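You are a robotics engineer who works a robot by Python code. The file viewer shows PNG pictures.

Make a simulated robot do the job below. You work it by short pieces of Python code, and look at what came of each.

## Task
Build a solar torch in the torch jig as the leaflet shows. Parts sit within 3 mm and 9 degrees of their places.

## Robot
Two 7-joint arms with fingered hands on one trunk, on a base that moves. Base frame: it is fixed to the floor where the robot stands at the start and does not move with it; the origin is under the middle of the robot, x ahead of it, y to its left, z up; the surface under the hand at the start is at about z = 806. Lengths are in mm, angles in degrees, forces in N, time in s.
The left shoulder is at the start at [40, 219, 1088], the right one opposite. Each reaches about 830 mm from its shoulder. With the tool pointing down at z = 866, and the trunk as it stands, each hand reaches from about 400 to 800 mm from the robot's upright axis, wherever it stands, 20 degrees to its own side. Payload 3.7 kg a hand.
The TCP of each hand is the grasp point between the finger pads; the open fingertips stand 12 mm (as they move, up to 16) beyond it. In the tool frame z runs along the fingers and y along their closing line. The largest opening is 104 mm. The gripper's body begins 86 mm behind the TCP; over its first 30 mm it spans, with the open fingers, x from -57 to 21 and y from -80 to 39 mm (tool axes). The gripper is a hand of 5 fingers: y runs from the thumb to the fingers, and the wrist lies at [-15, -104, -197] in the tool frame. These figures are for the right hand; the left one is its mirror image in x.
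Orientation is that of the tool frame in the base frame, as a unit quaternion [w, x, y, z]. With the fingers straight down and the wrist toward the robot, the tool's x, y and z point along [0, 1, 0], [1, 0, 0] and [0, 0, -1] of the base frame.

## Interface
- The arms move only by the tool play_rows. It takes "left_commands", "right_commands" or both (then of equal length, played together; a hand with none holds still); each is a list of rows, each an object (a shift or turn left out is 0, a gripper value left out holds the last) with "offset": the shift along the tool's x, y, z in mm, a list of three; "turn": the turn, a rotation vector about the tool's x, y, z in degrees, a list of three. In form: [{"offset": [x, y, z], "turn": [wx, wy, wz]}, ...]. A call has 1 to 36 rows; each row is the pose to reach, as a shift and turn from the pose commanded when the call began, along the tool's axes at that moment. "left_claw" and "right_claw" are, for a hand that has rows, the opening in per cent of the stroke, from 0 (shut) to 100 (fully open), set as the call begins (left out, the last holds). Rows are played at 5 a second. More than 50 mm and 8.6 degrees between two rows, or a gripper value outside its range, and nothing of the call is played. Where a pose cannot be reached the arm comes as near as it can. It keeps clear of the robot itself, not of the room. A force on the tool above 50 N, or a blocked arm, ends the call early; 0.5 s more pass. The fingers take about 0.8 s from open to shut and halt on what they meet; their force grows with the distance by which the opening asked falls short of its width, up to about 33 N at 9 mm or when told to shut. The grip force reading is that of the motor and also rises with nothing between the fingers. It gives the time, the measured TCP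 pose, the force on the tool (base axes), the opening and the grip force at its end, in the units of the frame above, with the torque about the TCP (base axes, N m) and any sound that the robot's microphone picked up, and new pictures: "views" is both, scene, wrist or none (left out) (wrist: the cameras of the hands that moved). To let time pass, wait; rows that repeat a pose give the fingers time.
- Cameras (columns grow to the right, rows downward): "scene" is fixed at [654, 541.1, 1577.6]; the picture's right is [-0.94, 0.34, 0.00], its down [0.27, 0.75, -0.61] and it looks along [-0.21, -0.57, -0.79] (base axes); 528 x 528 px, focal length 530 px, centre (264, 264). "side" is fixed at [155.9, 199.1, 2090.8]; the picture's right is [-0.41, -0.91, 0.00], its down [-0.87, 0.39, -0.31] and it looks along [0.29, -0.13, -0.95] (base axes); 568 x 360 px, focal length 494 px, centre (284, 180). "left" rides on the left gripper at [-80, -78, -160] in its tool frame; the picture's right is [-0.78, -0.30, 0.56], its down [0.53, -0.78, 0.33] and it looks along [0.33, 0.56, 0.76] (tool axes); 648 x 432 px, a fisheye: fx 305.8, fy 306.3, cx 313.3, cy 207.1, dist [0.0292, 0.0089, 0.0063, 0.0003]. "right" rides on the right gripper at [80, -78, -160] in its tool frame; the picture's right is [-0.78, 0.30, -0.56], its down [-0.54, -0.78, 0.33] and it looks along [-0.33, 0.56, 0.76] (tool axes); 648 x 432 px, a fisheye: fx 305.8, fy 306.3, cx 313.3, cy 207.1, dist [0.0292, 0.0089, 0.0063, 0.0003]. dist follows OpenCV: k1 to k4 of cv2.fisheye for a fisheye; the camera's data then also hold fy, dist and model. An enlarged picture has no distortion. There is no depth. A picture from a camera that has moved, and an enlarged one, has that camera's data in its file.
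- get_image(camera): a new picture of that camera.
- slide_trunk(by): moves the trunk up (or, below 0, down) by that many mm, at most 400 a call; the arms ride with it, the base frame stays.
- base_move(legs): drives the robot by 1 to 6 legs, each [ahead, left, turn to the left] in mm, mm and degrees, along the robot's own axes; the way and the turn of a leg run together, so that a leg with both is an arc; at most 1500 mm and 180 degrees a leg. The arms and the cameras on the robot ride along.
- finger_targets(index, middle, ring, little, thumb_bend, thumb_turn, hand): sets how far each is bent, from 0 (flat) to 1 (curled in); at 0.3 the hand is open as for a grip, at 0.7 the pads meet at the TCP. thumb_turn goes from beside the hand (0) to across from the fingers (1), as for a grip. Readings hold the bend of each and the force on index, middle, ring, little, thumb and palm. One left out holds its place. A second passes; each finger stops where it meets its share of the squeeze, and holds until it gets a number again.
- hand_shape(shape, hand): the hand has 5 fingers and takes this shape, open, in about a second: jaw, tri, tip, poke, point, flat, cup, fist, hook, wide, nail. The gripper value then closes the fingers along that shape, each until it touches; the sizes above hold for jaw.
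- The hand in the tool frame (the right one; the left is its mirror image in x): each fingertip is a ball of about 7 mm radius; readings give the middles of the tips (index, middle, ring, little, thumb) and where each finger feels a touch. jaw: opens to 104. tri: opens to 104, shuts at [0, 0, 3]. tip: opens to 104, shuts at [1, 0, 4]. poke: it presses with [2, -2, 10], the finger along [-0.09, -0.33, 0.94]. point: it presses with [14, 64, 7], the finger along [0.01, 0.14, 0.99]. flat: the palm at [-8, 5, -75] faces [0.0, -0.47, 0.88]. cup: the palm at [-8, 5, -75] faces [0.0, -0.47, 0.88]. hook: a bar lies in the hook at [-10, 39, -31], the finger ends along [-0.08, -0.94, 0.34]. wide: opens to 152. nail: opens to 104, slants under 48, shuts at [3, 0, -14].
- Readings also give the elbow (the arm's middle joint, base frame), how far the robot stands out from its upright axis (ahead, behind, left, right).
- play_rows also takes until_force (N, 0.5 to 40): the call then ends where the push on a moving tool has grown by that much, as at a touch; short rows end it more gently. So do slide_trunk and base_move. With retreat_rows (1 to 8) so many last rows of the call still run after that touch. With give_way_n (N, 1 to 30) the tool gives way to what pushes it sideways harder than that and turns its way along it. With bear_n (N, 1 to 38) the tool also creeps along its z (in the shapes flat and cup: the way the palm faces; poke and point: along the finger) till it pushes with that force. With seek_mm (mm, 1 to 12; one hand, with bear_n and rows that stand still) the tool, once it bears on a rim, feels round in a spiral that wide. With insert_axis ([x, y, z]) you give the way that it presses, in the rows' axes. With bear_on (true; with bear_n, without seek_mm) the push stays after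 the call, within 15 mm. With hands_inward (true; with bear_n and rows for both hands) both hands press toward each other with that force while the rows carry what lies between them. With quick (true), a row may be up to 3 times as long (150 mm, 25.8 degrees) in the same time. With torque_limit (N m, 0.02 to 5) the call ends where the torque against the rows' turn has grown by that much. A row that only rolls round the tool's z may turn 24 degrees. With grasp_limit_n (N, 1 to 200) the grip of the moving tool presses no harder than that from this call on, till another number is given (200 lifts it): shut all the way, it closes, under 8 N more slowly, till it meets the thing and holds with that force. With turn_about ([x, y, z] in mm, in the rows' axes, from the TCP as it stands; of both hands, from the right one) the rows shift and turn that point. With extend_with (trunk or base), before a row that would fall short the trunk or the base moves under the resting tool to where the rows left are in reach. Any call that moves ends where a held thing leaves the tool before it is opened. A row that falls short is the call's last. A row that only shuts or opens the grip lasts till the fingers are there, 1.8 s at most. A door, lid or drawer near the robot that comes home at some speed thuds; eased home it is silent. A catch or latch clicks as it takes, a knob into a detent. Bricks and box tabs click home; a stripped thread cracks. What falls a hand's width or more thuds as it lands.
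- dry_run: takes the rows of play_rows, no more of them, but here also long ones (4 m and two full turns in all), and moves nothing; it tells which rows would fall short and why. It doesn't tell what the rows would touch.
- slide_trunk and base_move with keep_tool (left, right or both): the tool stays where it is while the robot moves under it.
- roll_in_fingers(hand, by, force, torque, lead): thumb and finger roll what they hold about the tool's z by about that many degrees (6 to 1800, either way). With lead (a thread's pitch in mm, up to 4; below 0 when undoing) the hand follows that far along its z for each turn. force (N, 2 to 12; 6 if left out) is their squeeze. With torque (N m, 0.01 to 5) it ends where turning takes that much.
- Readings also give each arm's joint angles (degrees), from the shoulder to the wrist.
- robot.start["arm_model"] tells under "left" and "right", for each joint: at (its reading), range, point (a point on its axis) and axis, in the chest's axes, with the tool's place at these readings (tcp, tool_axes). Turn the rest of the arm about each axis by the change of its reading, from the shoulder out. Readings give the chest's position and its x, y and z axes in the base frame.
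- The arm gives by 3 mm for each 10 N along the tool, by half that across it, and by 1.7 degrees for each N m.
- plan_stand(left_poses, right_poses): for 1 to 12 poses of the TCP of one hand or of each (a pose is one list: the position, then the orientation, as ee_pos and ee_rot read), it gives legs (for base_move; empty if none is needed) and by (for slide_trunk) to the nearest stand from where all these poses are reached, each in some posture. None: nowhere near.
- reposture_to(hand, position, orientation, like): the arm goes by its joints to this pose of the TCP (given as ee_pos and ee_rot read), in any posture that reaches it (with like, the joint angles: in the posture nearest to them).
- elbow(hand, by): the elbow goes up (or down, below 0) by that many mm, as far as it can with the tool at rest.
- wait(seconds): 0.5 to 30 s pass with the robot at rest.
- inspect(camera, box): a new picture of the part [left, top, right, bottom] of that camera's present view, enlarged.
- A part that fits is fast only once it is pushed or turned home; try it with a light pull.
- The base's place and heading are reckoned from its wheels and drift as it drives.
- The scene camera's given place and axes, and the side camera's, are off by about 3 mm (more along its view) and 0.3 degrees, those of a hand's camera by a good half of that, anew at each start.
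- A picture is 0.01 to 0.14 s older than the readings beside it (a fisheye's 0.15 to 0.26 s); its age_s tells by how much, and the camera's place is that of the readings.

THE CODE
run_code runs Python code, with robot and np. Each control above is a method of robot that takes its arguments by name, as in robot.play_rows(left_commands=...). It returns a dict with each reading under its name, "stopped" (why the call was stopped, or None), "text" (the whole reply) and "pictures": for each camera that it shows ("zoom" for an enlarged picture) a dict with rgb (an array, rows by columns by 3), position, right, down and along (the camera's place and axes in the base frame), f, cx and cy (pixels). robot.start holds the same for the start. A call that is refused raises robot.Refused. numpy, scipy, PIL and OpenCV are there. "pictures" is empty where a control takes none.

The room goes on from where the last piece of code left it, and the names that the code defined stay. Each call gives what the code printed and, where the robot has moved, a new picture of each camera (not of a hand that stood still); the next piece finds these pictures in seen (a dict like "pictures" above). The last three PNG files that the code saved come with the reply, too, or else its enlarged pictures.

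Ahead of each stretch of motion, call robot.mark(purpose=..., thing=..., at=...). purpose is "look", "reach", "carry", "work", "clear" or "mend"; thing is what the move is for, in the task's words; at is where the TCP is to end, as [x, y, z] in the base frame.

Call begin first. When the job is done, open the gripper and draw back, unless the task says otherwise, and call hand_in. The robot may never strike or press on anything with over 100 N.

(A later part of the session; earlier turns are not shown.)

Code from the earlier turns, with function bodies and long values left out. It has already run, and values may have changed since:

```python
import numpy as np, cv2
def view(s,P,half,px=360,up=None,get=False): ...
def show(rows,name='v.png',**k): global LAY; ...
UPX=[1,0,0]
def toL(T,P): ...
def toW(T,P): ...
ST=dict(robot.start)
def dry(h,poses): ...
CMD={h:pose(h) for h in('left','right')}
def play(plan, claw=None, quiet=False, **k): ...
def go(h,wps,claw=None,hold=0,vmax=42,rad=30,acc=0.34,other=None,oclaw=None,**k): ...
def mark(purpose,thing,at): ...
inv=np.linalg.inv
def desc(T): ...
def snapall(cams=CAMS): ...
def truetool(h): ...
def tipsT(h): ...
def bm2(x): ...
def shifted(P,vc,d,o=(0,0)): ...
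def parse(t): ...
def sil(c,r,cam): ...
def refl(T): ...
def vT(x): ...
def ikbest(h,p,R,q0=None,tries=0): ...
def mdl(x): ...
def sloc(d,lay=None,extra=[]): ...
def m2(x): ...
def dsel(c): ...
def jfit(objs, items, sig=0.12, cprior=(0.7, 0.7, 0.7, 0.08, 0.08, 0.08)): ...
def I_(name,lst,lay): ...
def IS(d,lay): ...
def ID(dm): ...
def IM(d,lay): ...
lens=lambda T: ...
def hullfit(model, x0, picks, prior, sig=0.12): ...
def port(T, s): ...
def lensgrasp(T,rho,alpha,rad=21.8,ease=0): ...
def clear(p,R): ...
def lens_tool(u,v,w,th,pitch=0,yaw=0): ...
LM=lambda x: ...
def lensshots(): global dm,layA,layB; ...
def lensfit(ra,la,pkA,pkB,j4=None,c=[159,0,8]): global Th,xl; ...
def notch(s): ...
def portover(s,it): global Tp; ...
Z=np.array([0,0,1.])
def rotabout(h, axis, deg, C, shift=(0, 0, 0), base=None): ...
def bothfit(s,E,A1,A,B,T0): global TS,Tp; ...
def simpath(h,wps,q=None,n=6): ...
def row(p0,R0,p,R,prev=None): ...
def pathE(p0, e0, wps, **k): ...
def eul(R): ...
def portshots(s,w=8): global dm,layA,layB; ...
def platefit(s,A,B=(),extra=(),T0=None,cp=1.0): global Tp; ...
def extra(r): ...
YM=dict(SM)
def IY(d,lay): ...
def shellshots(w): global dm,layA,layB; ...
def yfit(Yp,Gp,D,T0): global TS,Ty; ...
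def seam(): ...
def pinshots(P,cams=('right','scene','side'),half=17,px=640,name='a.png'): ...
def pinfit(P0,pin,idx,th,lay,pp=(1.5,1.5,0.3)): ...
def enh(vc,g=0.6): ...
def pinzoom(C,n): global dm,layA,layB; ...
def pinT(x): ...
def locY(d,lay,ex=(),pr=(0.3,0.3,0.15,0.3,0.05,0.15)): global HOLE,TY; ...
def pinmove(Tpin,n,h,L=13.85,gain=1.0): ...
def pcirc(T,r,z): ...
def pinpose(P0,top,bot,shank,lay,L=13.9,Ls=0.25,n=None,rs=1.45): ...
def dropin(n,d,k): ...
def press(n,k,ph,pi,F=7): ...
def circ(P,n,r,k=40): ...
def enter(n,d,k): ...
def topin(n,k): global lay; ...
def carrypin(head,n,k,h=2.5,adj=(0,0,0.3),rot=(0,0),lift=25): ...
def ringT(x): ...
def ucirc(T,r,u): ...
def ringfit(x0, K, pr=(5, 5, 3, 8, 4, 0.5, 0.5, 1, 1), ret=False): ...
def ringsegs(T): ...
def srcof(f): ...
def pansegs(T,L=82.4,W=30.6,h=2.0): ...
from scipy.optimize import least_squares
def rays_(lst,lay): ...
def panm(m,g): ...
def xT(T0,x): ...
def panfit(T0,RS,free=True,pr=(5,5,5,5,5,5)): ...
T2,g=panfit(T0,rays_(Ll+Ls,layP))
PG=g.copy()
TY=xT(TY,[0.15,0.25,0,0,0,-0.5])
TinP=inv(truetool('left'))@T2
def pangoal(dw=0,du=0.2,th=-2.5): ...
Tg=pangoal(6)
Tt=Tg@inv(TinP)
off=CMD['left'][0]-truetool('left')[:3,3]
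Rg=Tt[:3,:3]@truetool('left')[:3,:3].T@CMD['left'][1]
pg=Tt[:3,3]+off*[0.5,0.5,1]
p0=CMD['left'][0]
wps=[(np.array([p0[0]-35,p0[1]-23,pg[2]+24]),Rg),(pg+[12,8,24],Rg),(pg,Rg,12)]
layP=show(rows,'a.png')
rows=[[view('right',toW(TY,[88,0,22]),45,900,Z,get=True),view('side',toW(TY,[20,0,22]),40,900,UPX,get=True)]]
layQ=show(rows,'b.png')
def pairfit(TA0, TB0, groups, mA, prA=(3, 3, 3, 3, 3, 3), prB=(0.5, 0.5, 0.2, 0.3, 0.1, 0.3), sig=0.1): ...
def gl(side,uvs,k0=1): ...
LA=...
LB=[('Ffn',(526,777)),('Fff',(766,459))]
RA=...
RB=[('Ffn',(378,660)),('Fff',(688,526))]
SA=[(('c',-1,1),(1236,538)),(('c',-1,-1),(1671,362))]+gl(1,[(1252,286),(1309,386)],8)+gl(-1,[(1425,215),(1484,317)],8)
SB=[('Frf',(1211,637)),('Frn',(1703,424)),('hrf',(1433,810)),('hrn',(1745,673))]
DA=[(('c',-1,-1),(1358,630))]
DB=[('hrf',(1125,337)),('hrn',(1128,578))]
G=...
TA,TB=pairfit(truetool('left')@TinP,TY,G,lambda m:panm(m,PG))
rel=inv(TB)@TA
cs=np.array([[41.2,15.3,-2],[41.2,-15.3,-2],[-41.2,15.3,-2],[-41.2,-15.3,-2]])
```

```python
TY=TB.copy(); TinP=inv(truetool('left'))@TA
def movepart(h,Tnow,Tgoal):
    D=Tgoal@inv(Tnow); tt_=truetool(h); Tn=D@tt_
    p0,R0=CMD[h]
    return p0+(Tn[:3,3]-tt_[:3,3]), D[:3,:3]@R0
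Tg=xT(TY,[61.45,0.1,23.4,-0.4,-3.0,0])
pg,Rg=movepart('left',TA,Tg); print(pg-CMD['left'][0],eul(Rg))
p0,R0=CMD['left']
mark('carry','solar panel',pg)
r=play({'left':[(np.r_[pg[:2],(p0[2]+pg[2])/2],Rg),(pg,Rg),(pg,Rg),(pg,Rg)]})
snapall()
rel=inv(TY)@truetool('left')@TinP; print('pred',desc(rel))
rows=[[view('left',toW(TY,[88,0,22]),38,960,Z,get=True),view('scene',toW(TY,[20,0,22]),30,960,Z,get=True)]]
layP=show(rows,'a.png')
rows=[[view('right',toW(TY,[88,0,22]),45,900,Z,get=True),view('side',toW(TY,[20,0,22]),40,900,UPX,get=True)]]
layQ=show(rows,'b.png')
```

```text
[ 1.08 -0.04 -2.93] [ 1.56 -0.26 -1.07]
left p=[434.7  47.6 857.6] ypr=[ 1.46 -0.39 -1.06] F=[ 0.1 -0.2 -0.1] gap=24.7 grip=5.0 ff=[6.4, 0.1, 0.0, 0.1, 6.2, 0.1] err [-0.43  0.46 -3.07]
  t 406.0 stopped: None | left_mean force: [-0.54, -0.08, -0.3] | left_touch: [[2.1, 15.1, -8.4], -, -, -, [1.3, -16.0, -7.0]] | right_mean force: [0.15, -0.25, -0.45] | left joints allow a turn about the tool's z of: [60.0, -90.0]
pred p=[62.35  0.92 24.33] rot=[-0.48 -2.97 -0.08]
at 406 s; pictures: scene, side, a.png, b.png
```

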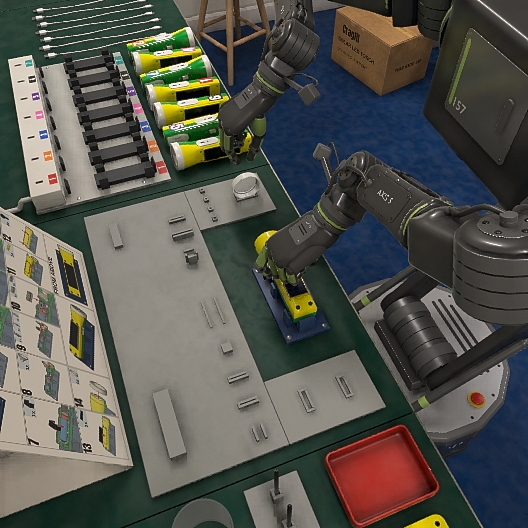

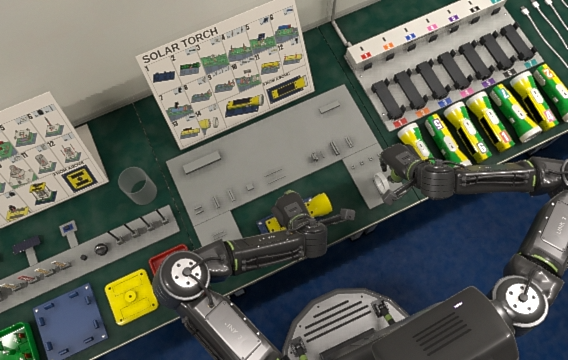

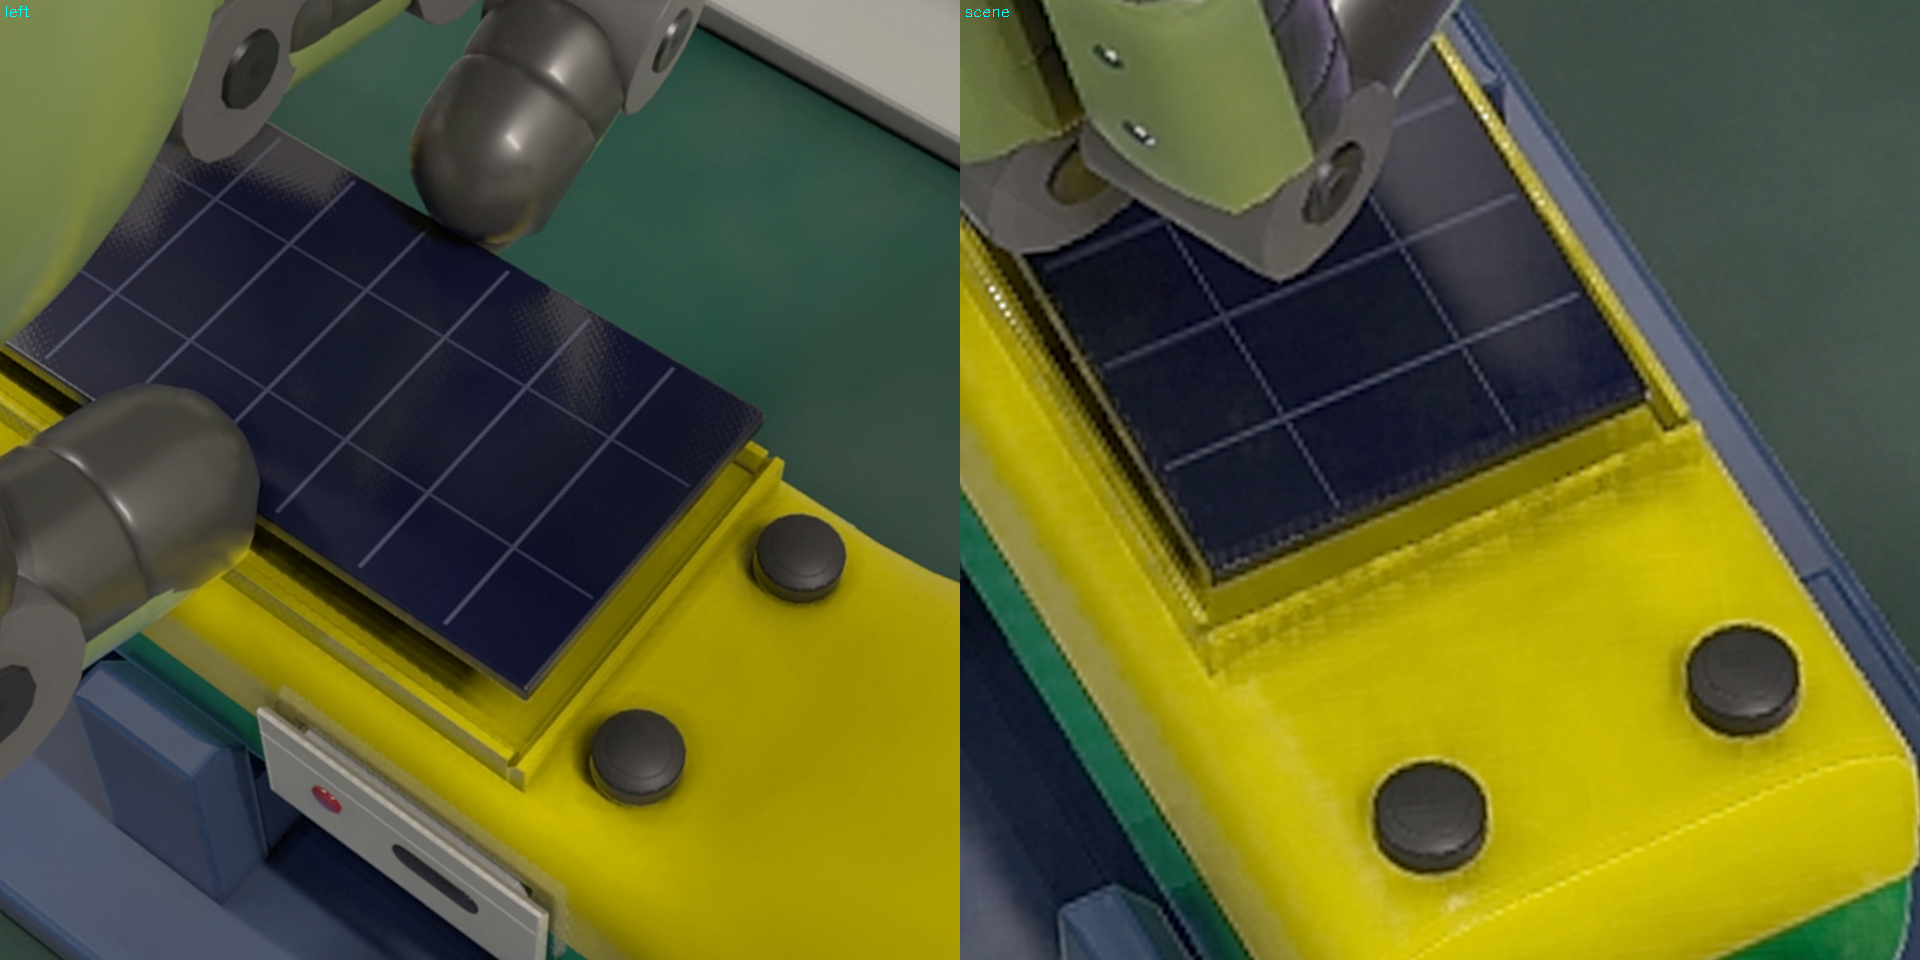

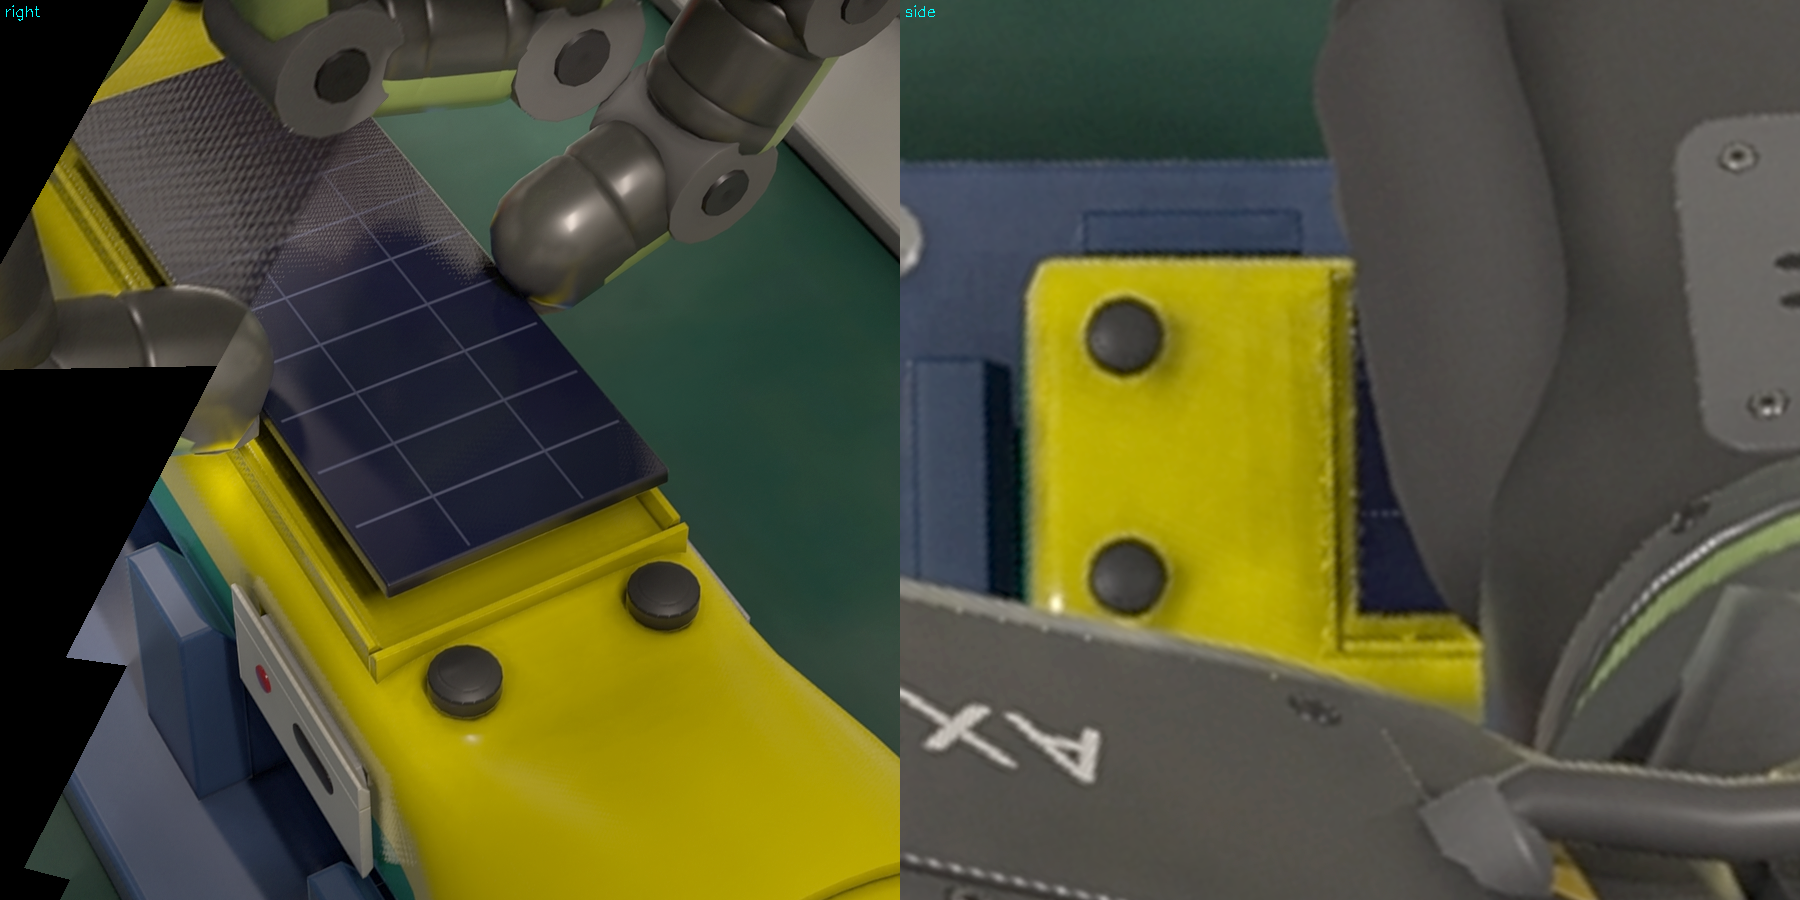

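```python
LA=[(('c',1,-1),(526,689)),(('c',1,1),(763,414))]+gl(-1,[(514,547),(429,492),(346,439),(268,389),(191,340),(117,293)])+gl(1,[(611,438),(526,386),(445,337),(367,290),(291,243),(217,198)])
LB=[('Ffn',(524,778)),('Fff',(783,462))]
RA=[(('c',1,-1),(388,584)),(('c',1,1),(668,473))]+gl(-1,[(434,495),(395,443),(357,392),(321,343)])+gl(1,[(546,451),(506,400),(466,351),(427,303)])
RB=[('Ffn',(378,660)),('Fff',(688,526))]
SA=[(('c',-1,1),(1212,571)),(('c',-1,-1),(1647,388))]+gl(1,[(1227,316),(1285,416)],8)+gl(-1,[(1402,243),(1459,343)],8)
SB=[('Frf',(1209,638)),('Frn',(1700,425)),('hrf',(1430,811)),('hrn',(1742,674))]
DA=[(('c',-1,-1),(1357,616))]; DB=[('hrf',(1125,335)),('hrn',(1128,576))]
G=[(rays_(LA,layP),rays_(LB,layP),1.0),(rays_(RA,layQ),rays_(RB,layQ),1.5),(rays_(SA,layP),rays_(SB,layP),0.1),(rays_(DA,layQ),rays_(DB,layQ),0.15)]
TA,TB=pairfit(truetool('left')@TinP,TY,G,lambda m:panm(m,PG))
rel=inv(TB)@TA; print('panel in torch',desc(rel)); print(desc(TB)); print(np.round(toW(rel,cs),2))
print(np.round(toL(TB,tipsT('left')[[0,4]]),2))
```

```text
res [0.03 0.1  0.07 0.08 0.09 0.07 0.05 0.1  0.04 0.12 0.08 0.02 0.06 0.05 0.41 0.2  0.02 0.25 0.06 0.05 0.03 0.06 0.02 0.07 0.04 0.21 0.18 0.2  0.14 0.21 0.21
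 0.08 0.15 0.1  0.14 0.46 0.34 0.19 0.12 0.1  0.13]
cams [[-0.85, 0.67, -0.38], [-0.24, 0.95, 0.02], [0.02, 0.01, -0.02], [-0.03, -0.06, -0.01]]
panel in torch p=[61.62  0.42 23.91] rot=[-0.55 -3.03  0.04]
p=[431.42 117.29 842.99] rot=[  0.42  -0.32 -89.29]
[[102.87  15.74  23.94]
 [102.88 -14.86  24.23]
 [ 20.58  15.66  19.59]
 [ 20.6  -14.94  19.88]]
[[ 72.77  21.22  28.52]
 [ 71.72 -19.2   28.95]]
at 406 s; pictures: none, as the robot has not moved
```

```python
TinP=inv(truetool('left'))@TA
p0,R0=CMD['left']; d=TB[:3,:3]@np.array([-0.2,-0.45,0])
mark('carry','solar panel',p0+d+[0,0,-3.4])
r=play({'left':[(p0+d+[0,0,-z],R0) for z in (0.8,1.8,2.7,3.4,3.4,3.4)]},until_force=2)
snapall()
rel=inv(TB)@truetool('left')@TinP; print('pred',desc(rel))
rows=[[view('left',toW(TY,[88,0,22]),38,960,Z,get=True),view('scene',toW(TY,[20,0,22]),30,960,Z,get=True)]]
layP=show(rows,'a.png')
rows=[[view('right',toW(TY,[88,0,22]),45,900,Z,get=True),view('side',toW(TY,[20,0,22]),40,900,UPX,get=True)]]
layQ=show(rows,'b.png')
```

```text
left p=[434.3  47.9 856.1] ypr=[ 1.46 -0.39 -1.06] F=[-0.2 -0.3  0.8] gap=24.7 grip=5.1 ff=[6.3, 0.1, 0.0, 0.0, 6.3, 0.0] err [-0.38  0.57 -1.16]
  t 407.4 stopped: None | left_mean force: [-0.32, -0.49, 0.23] | left_touch: [[1.8, 14.5, -8.3], -, -, -, [0.9, -15.6, -7.3]] | right_mean force: [-0.44, 0.34, 0.03] | left joints allow a turn about the tool's z of: [60.0, -90.0]
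pred p=[60.74  0.63 21.39] rot=[-0.52 -3.02  0.02]
at 412 s; pictures: scene, left, side, a.png, b.png
```

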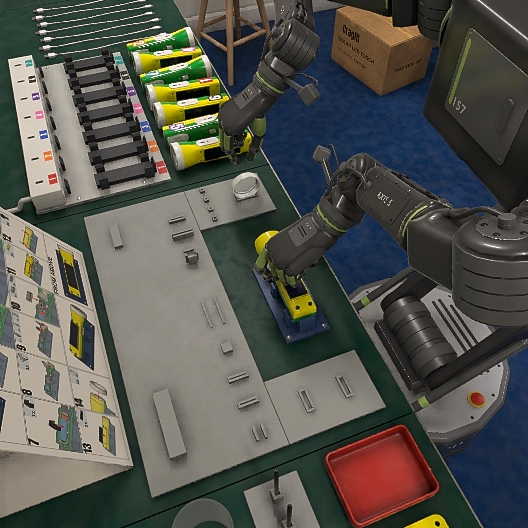

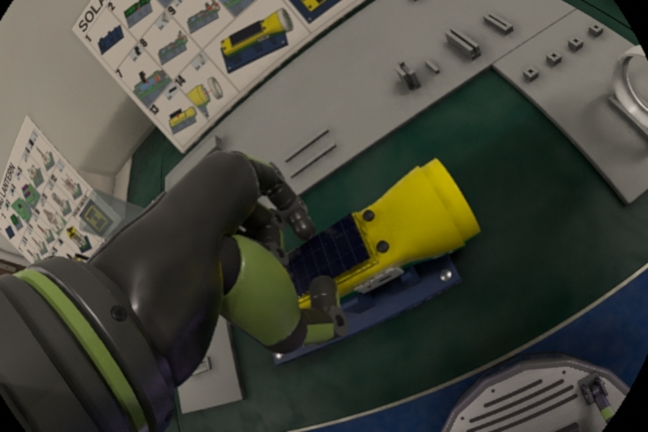

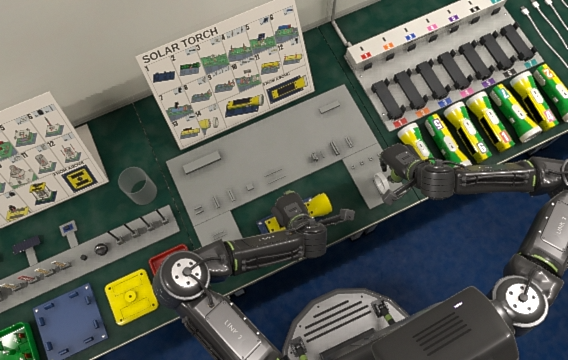

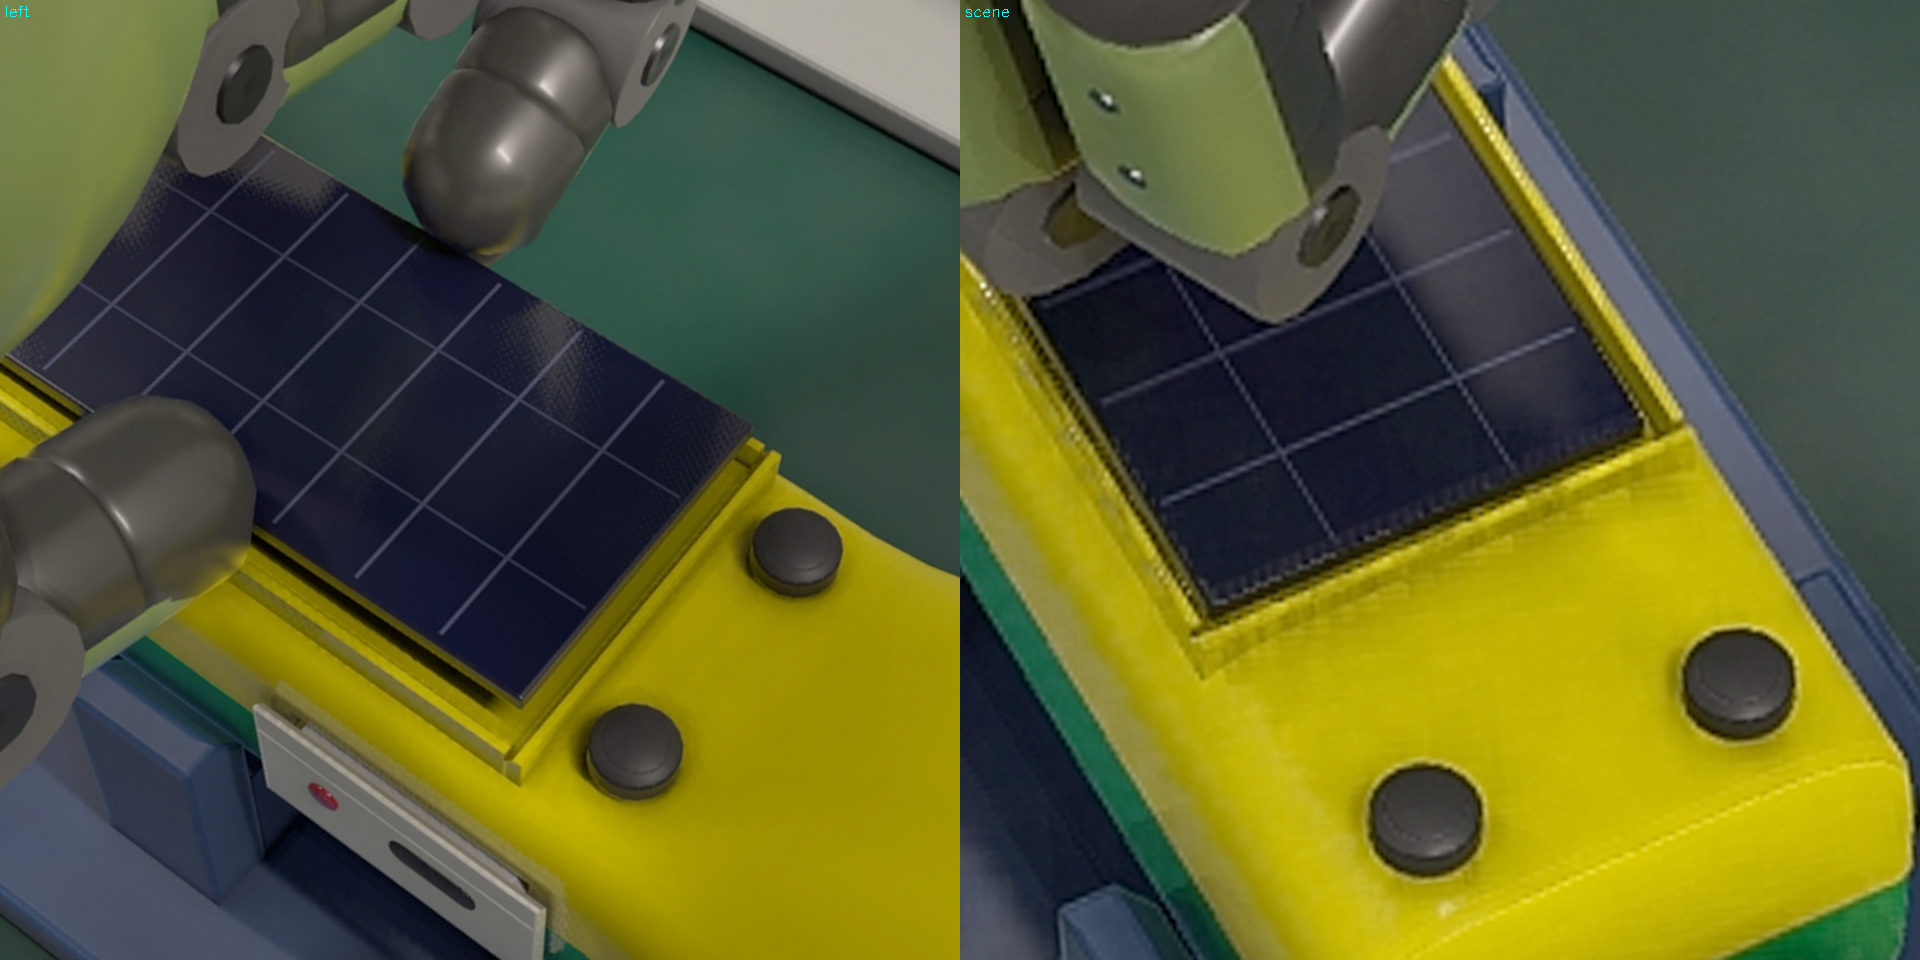

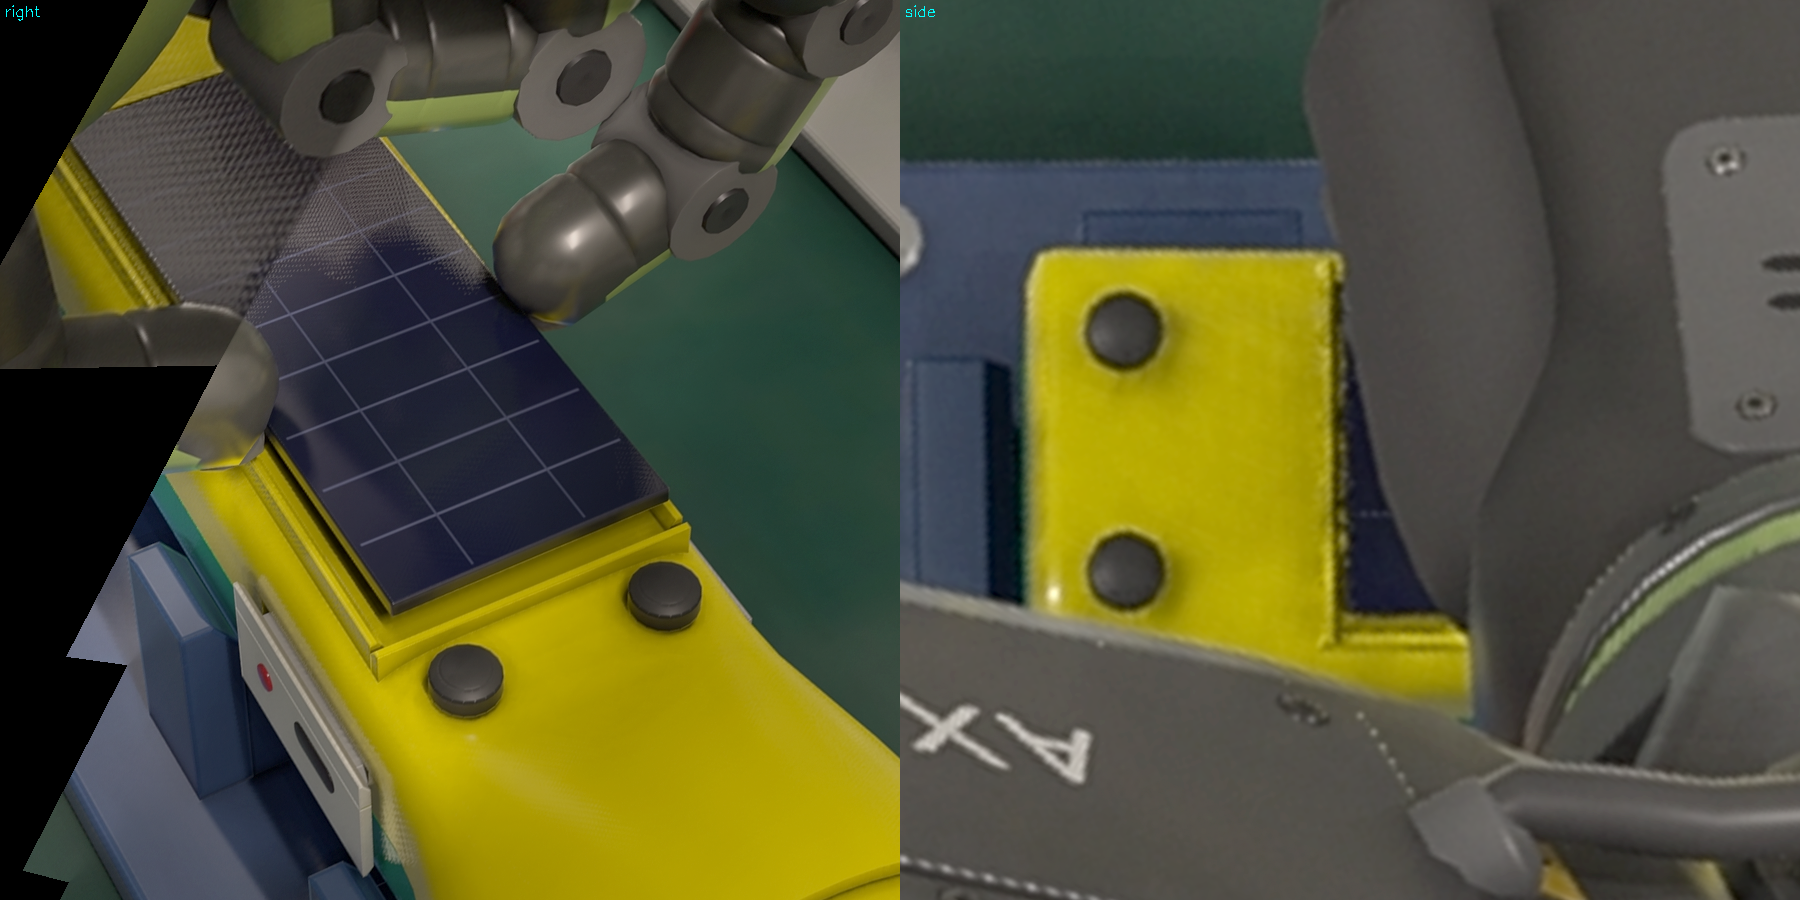

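```python
LA=[(('c',1,-1),(521,698)),(('c',1,1),(752,427))]+gl(-1,[(509,557),(423,502),(342,450),(264,399),(187,351),(113,304)])+gl(1,[(602,451),(518,399),(438,350),(360,302),(284,256),(210,211)])
LB=[('Ffn',(521,772)),('Fff',(780,456))]
RA=[(('c',1,-1),(393,602)),(('c',1,1),(668,490))]+gl(-1,[(438,513),(399,461),(361,409),(326,361)])+gl(1,[(547,468),(507,417),(468,368),(430,321)])
RB=[('Ffn',(379,659)),('Fff',(690,526))]
SA=[(('c',-1,1),(1211,604)),(('c',-1,-1),(1641,419))]+gl(1,[(1222,353),(1281,451)],8)+gl(-1,[(1395,279),(1456,379)],8)
SB=[('Frf',(1199,641)),('Frn',(1692,429)),('hrf',(1426,813)),('hrn',(1739,677))]
DA=[(('c',-1,-1),(1346,615))]; DB=[('hrf',(1124,329)),('hrn',(1127,570))]
G=[(rays_(LA,layP),rays_(LB,layP),1.0),(rays_(RA,layQ),rays_(RB,layQ),1.5),(rays_(SA,layP),rays_(SB,layP),0.1),(rays_(DA,layQ),rays_(DB,layQ),0.15)]
TA,TB=pairfit(truetool('left')@TinP,TY,G,lambda m:panm(m,PG))
rel=inv(TB)@TA; print('panel in torch',desc(rel)); print(desc(TB)); print(np.round(toW(rel,cs),2))
print(np.round(toL(TB,tipsT('left')[[0,4]]),2), ST['left_fingertips'])
```

```text
res [0.02 0.21 0.15 0.11 0.11 0.18 0.09 0.08 0.11 0.07 0.02 0.03 0.02 0.06 0.33 0.17 0.03 0.08 0.09 0.09 0.04 0.11 0.12 0.07 0.07 0.16 0.12 0.18 0.09 0.2  0.14
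 0.07 0.02 0.18 0.3  0.41 0.36 0.2  0.17 0.09 0.17]
cams [[-0.29, 0.47, -1.0], [-0.31, 0.48, 0.72], [0.01, 0.03, -0.03], [-0.05, -0.1, -0.01]]
panel in torch p=[61.    0.72 20.83] rot=[-0.61 -2.08  0.28]
p=[431.89 117.38 843.04] rot=[  0.43  -0.29 -89.32]
[[102.17  16.21  20.16]
 [102.32 -14.38  20.49]
 [ 19.82  15.79  17.18]
 [ 19.97 -14.81  17.51]]
[[ 71.95  20.99  26.  ]
 [ 70.91 -19.43  26.39]] [[-3.1, 18.9, -13.2], [8.6, -3.0, -58.5], [24.4, -4.9, -63.7], [36.4, -5.7, -70.0], [-1.5, -21.5, -13.6]]
at 412 s; pictures: none, as the robot has not moved
```

```python
TinP=inv(truetool('left'))@TA; TY=TB.copy()
p0,R0=CMD['left']; d=TB[:3,:3]@np.array([0.35,-0.85,0])
mark('carry','solar panel',p0+d+[0,0,-0.9])
r=play({'left':[(p0+d+[0,0,-z],R0) for z in (0.4,0.9,0.9,0.9)]},until_force=2.5)
snapall()
rel=inv(TB)@truetool('left')@TinP; print('pred',desc(rel))
rows=[[view('left',toW(TY,[88,0,22]),38,960,Z,get=True),view('scene',toW(TY,[20,0,22]),30,960,Z,get=True)]]
layP=show(rows,'a.png')
rows=[[view('right',toW(TY,[88,0,22]),45,900,Z,get=True),view('side',toW(TY,[20,0,22]),40,900,UPX,get=True)]]
layQ=show(rows,'b.png')
```

```text
left p=[433.8  46.8 853.9] ypr=[ 1.46 -0.39 -1.06] F=[ 0.1 -0.4  0.7] gap=24.5 grip=5.1 ff=[6.5, 0.0, 0.0, 0.0, 6.7, 0.0] err [-0.03 -0.17 -2.45]
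  t 413.2 stopped: stopped in row 4 (left hand): the force on the tool changed by as much as was asked; the commanded pose now lies on the row's line, as far along as the tool got | left_mean force: [-0.12, 0.4, 0.99] | left_touch: [[1.2, 15.4, -8.4], -, -, -, [1.1, -17.5, -7.0]] | right_mean force: [-0.33, 0.18, 0.47] | left joints allow a turn about the tool's z of: [60.0, -90.0] | stopped in row 4 (left hand): the force on the tool changed by as much as was asked; the commanded pose now lies on the row's line, as far along as the tool got
pred p=[62.03  0.21 18.65] rot=[-0.65 -2.12  0.32]
at 413 s; pictures: scene, side, a.png, b.png
```

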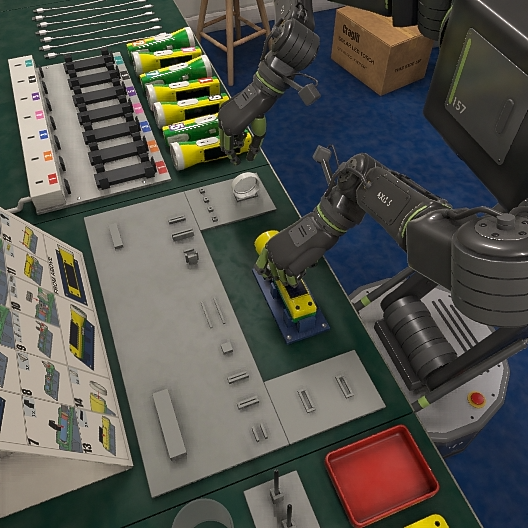

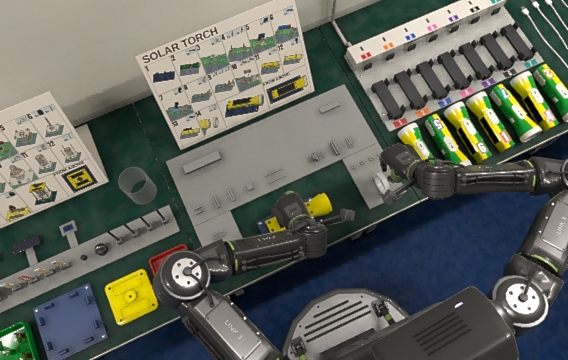

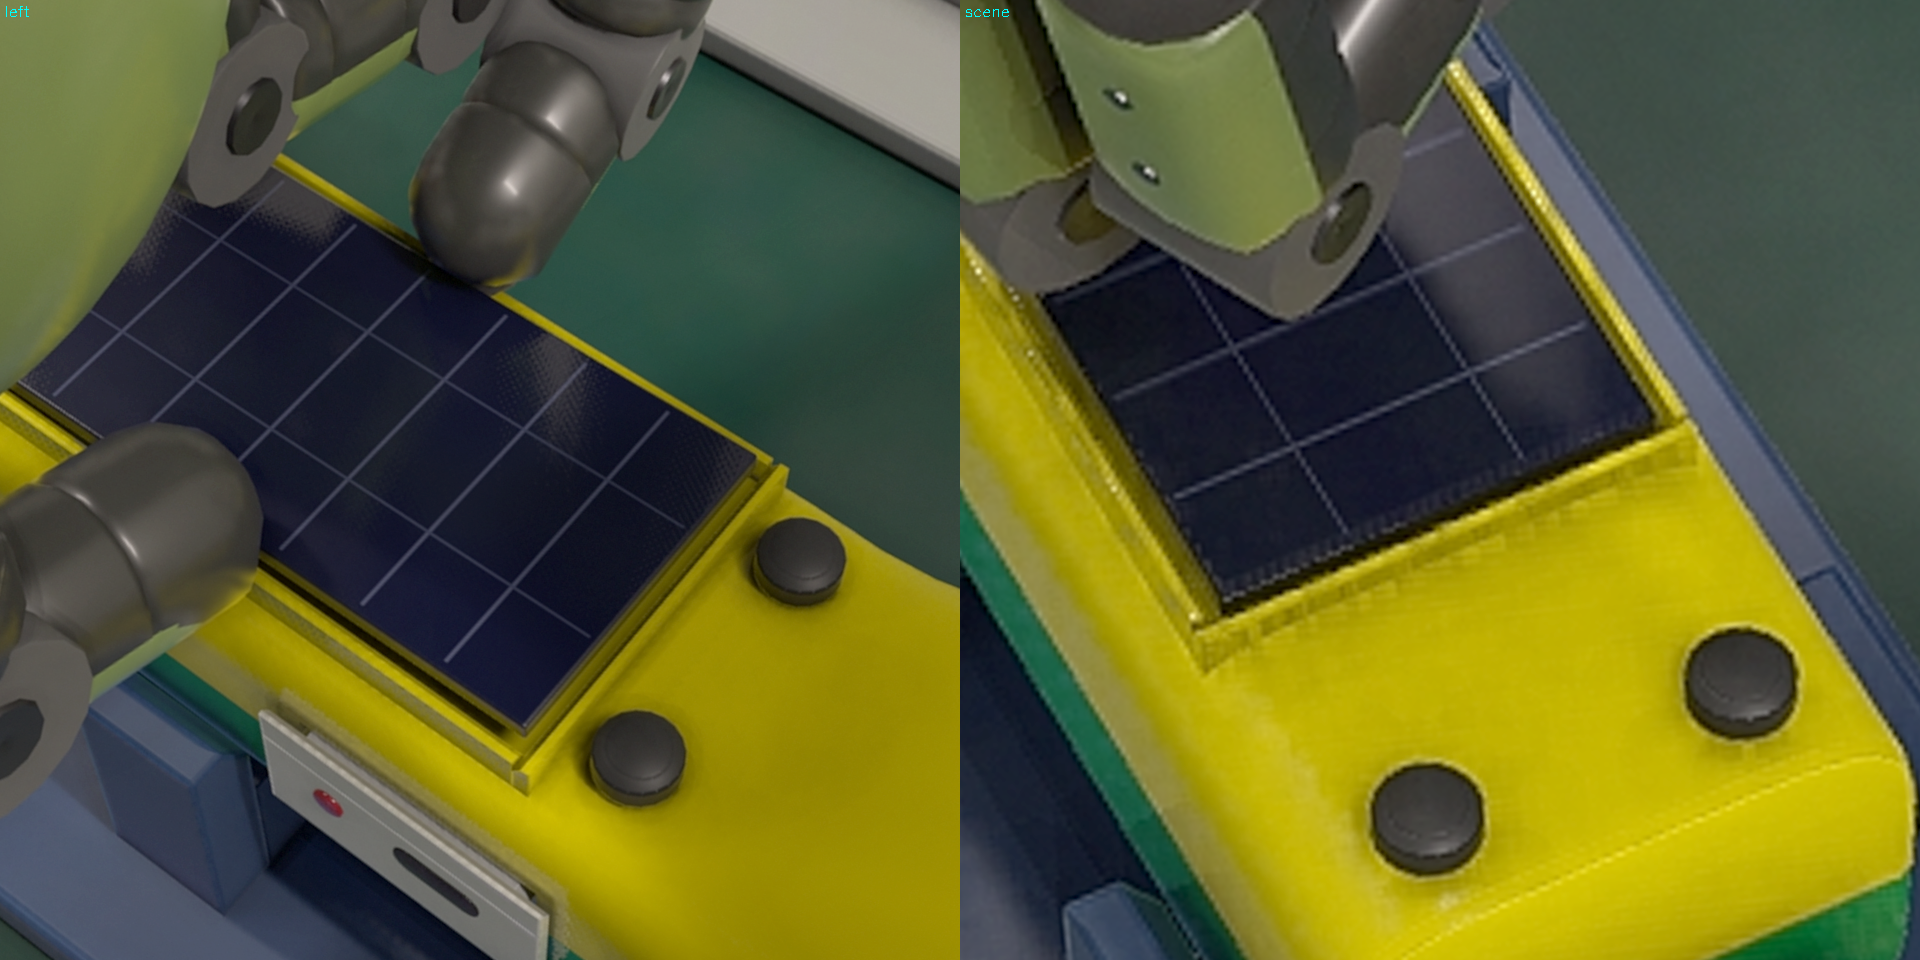

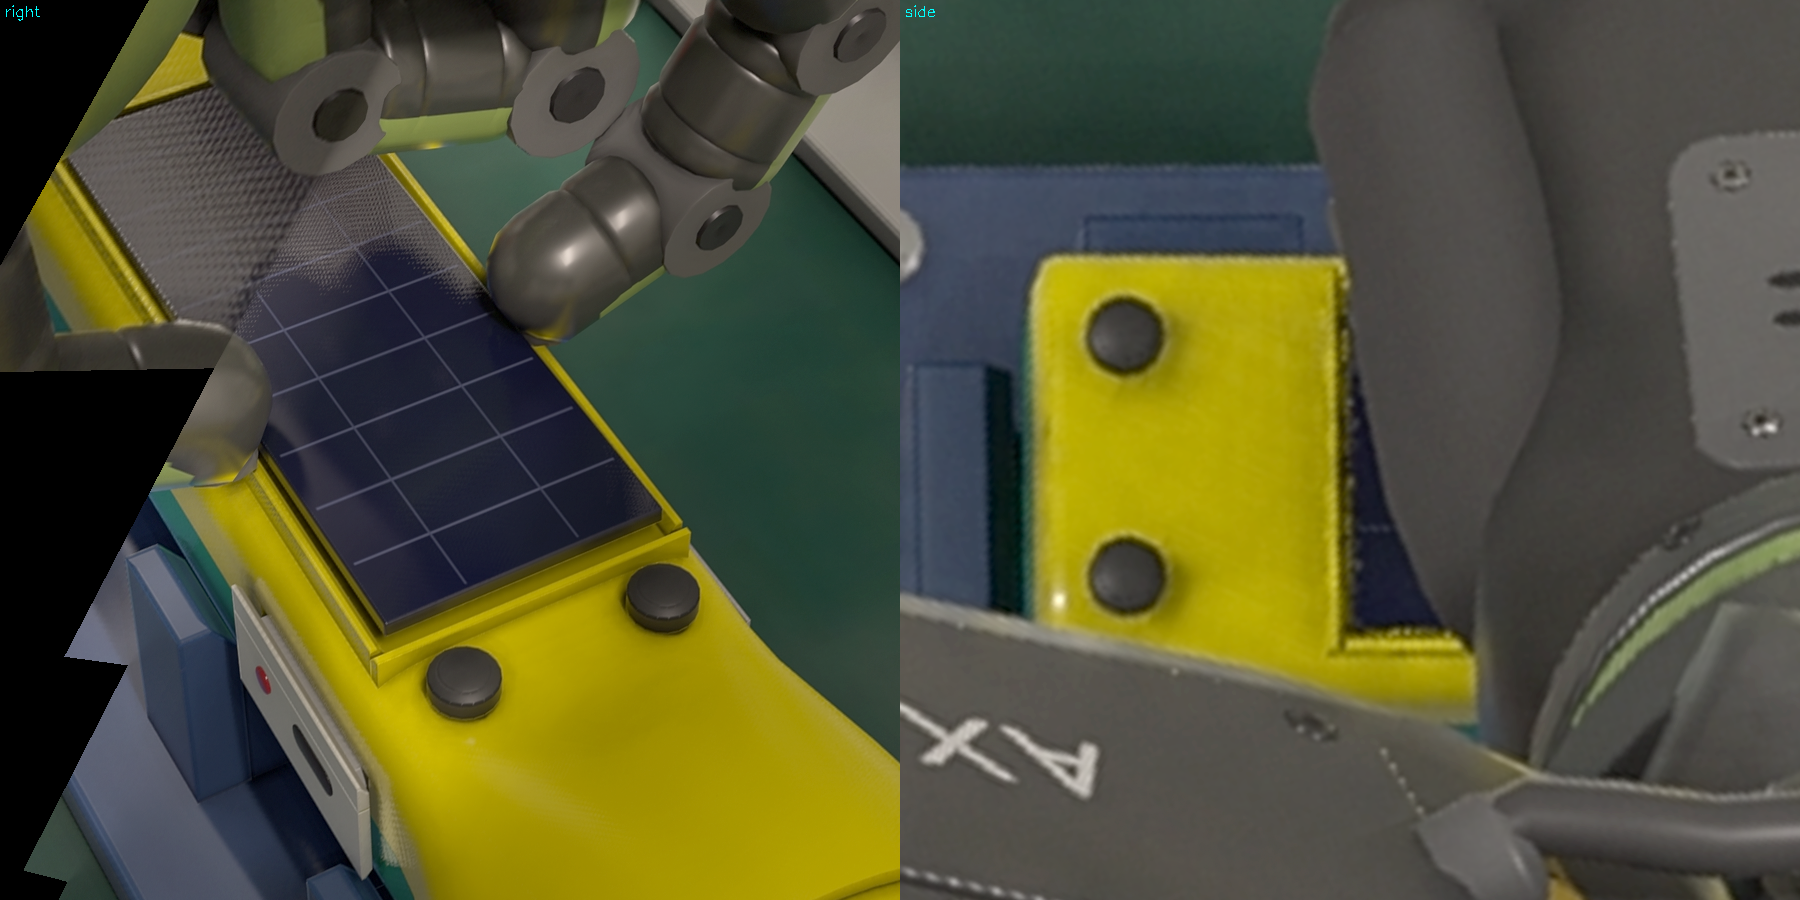

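```python
p0,R0=CMD['left']
mark('clear','solar panel',p0+[0,0,7])
r=play({'left':[(p0+[0,0,z],R0) for z in (0,0,0.5,3.5,7,7,7)]},{'left':32})
print([l for l in r['text'].split('\n') if 'heard' in l or 'sound' in l])
snapall()
rows=[[view('left',toW(TY,[88,0,22]),38,960,Z,get=True),view('scene',toW(TY,[20,0,22]),30,960,Z,get=True)]]
layP=show(rows,'a.png')
rows=[[view('right',toW(TY,[88,0,22]),45,900,Z,get=True),view('side',toW(TY,[20,0,22]),40,900,UPX,get=True)]]
layQ=show(rows,'b.png')
```

```text
left p=[433.2  46.7 859.8] ypr=[ 1.46 -0.39 -1.06] F=[ 0.3  0.3 -0.1] gap=32.8 grip=0.0 ff=[0.0, 0.1, 0.1, 0.0, 0.0, 0.1] err [-0.6 -0.1 -1.1]
  t 415.1 stopped: None | left_mean force: [-0.08, -0.01, 0.21] | right_mean force: [-0.02, -0.11, -0.19] | left joints allow a turn about the tool's z of: [60.0, -90.0]
[]
at 415 s; pictures: scene, left, side, a.png, b.png
```

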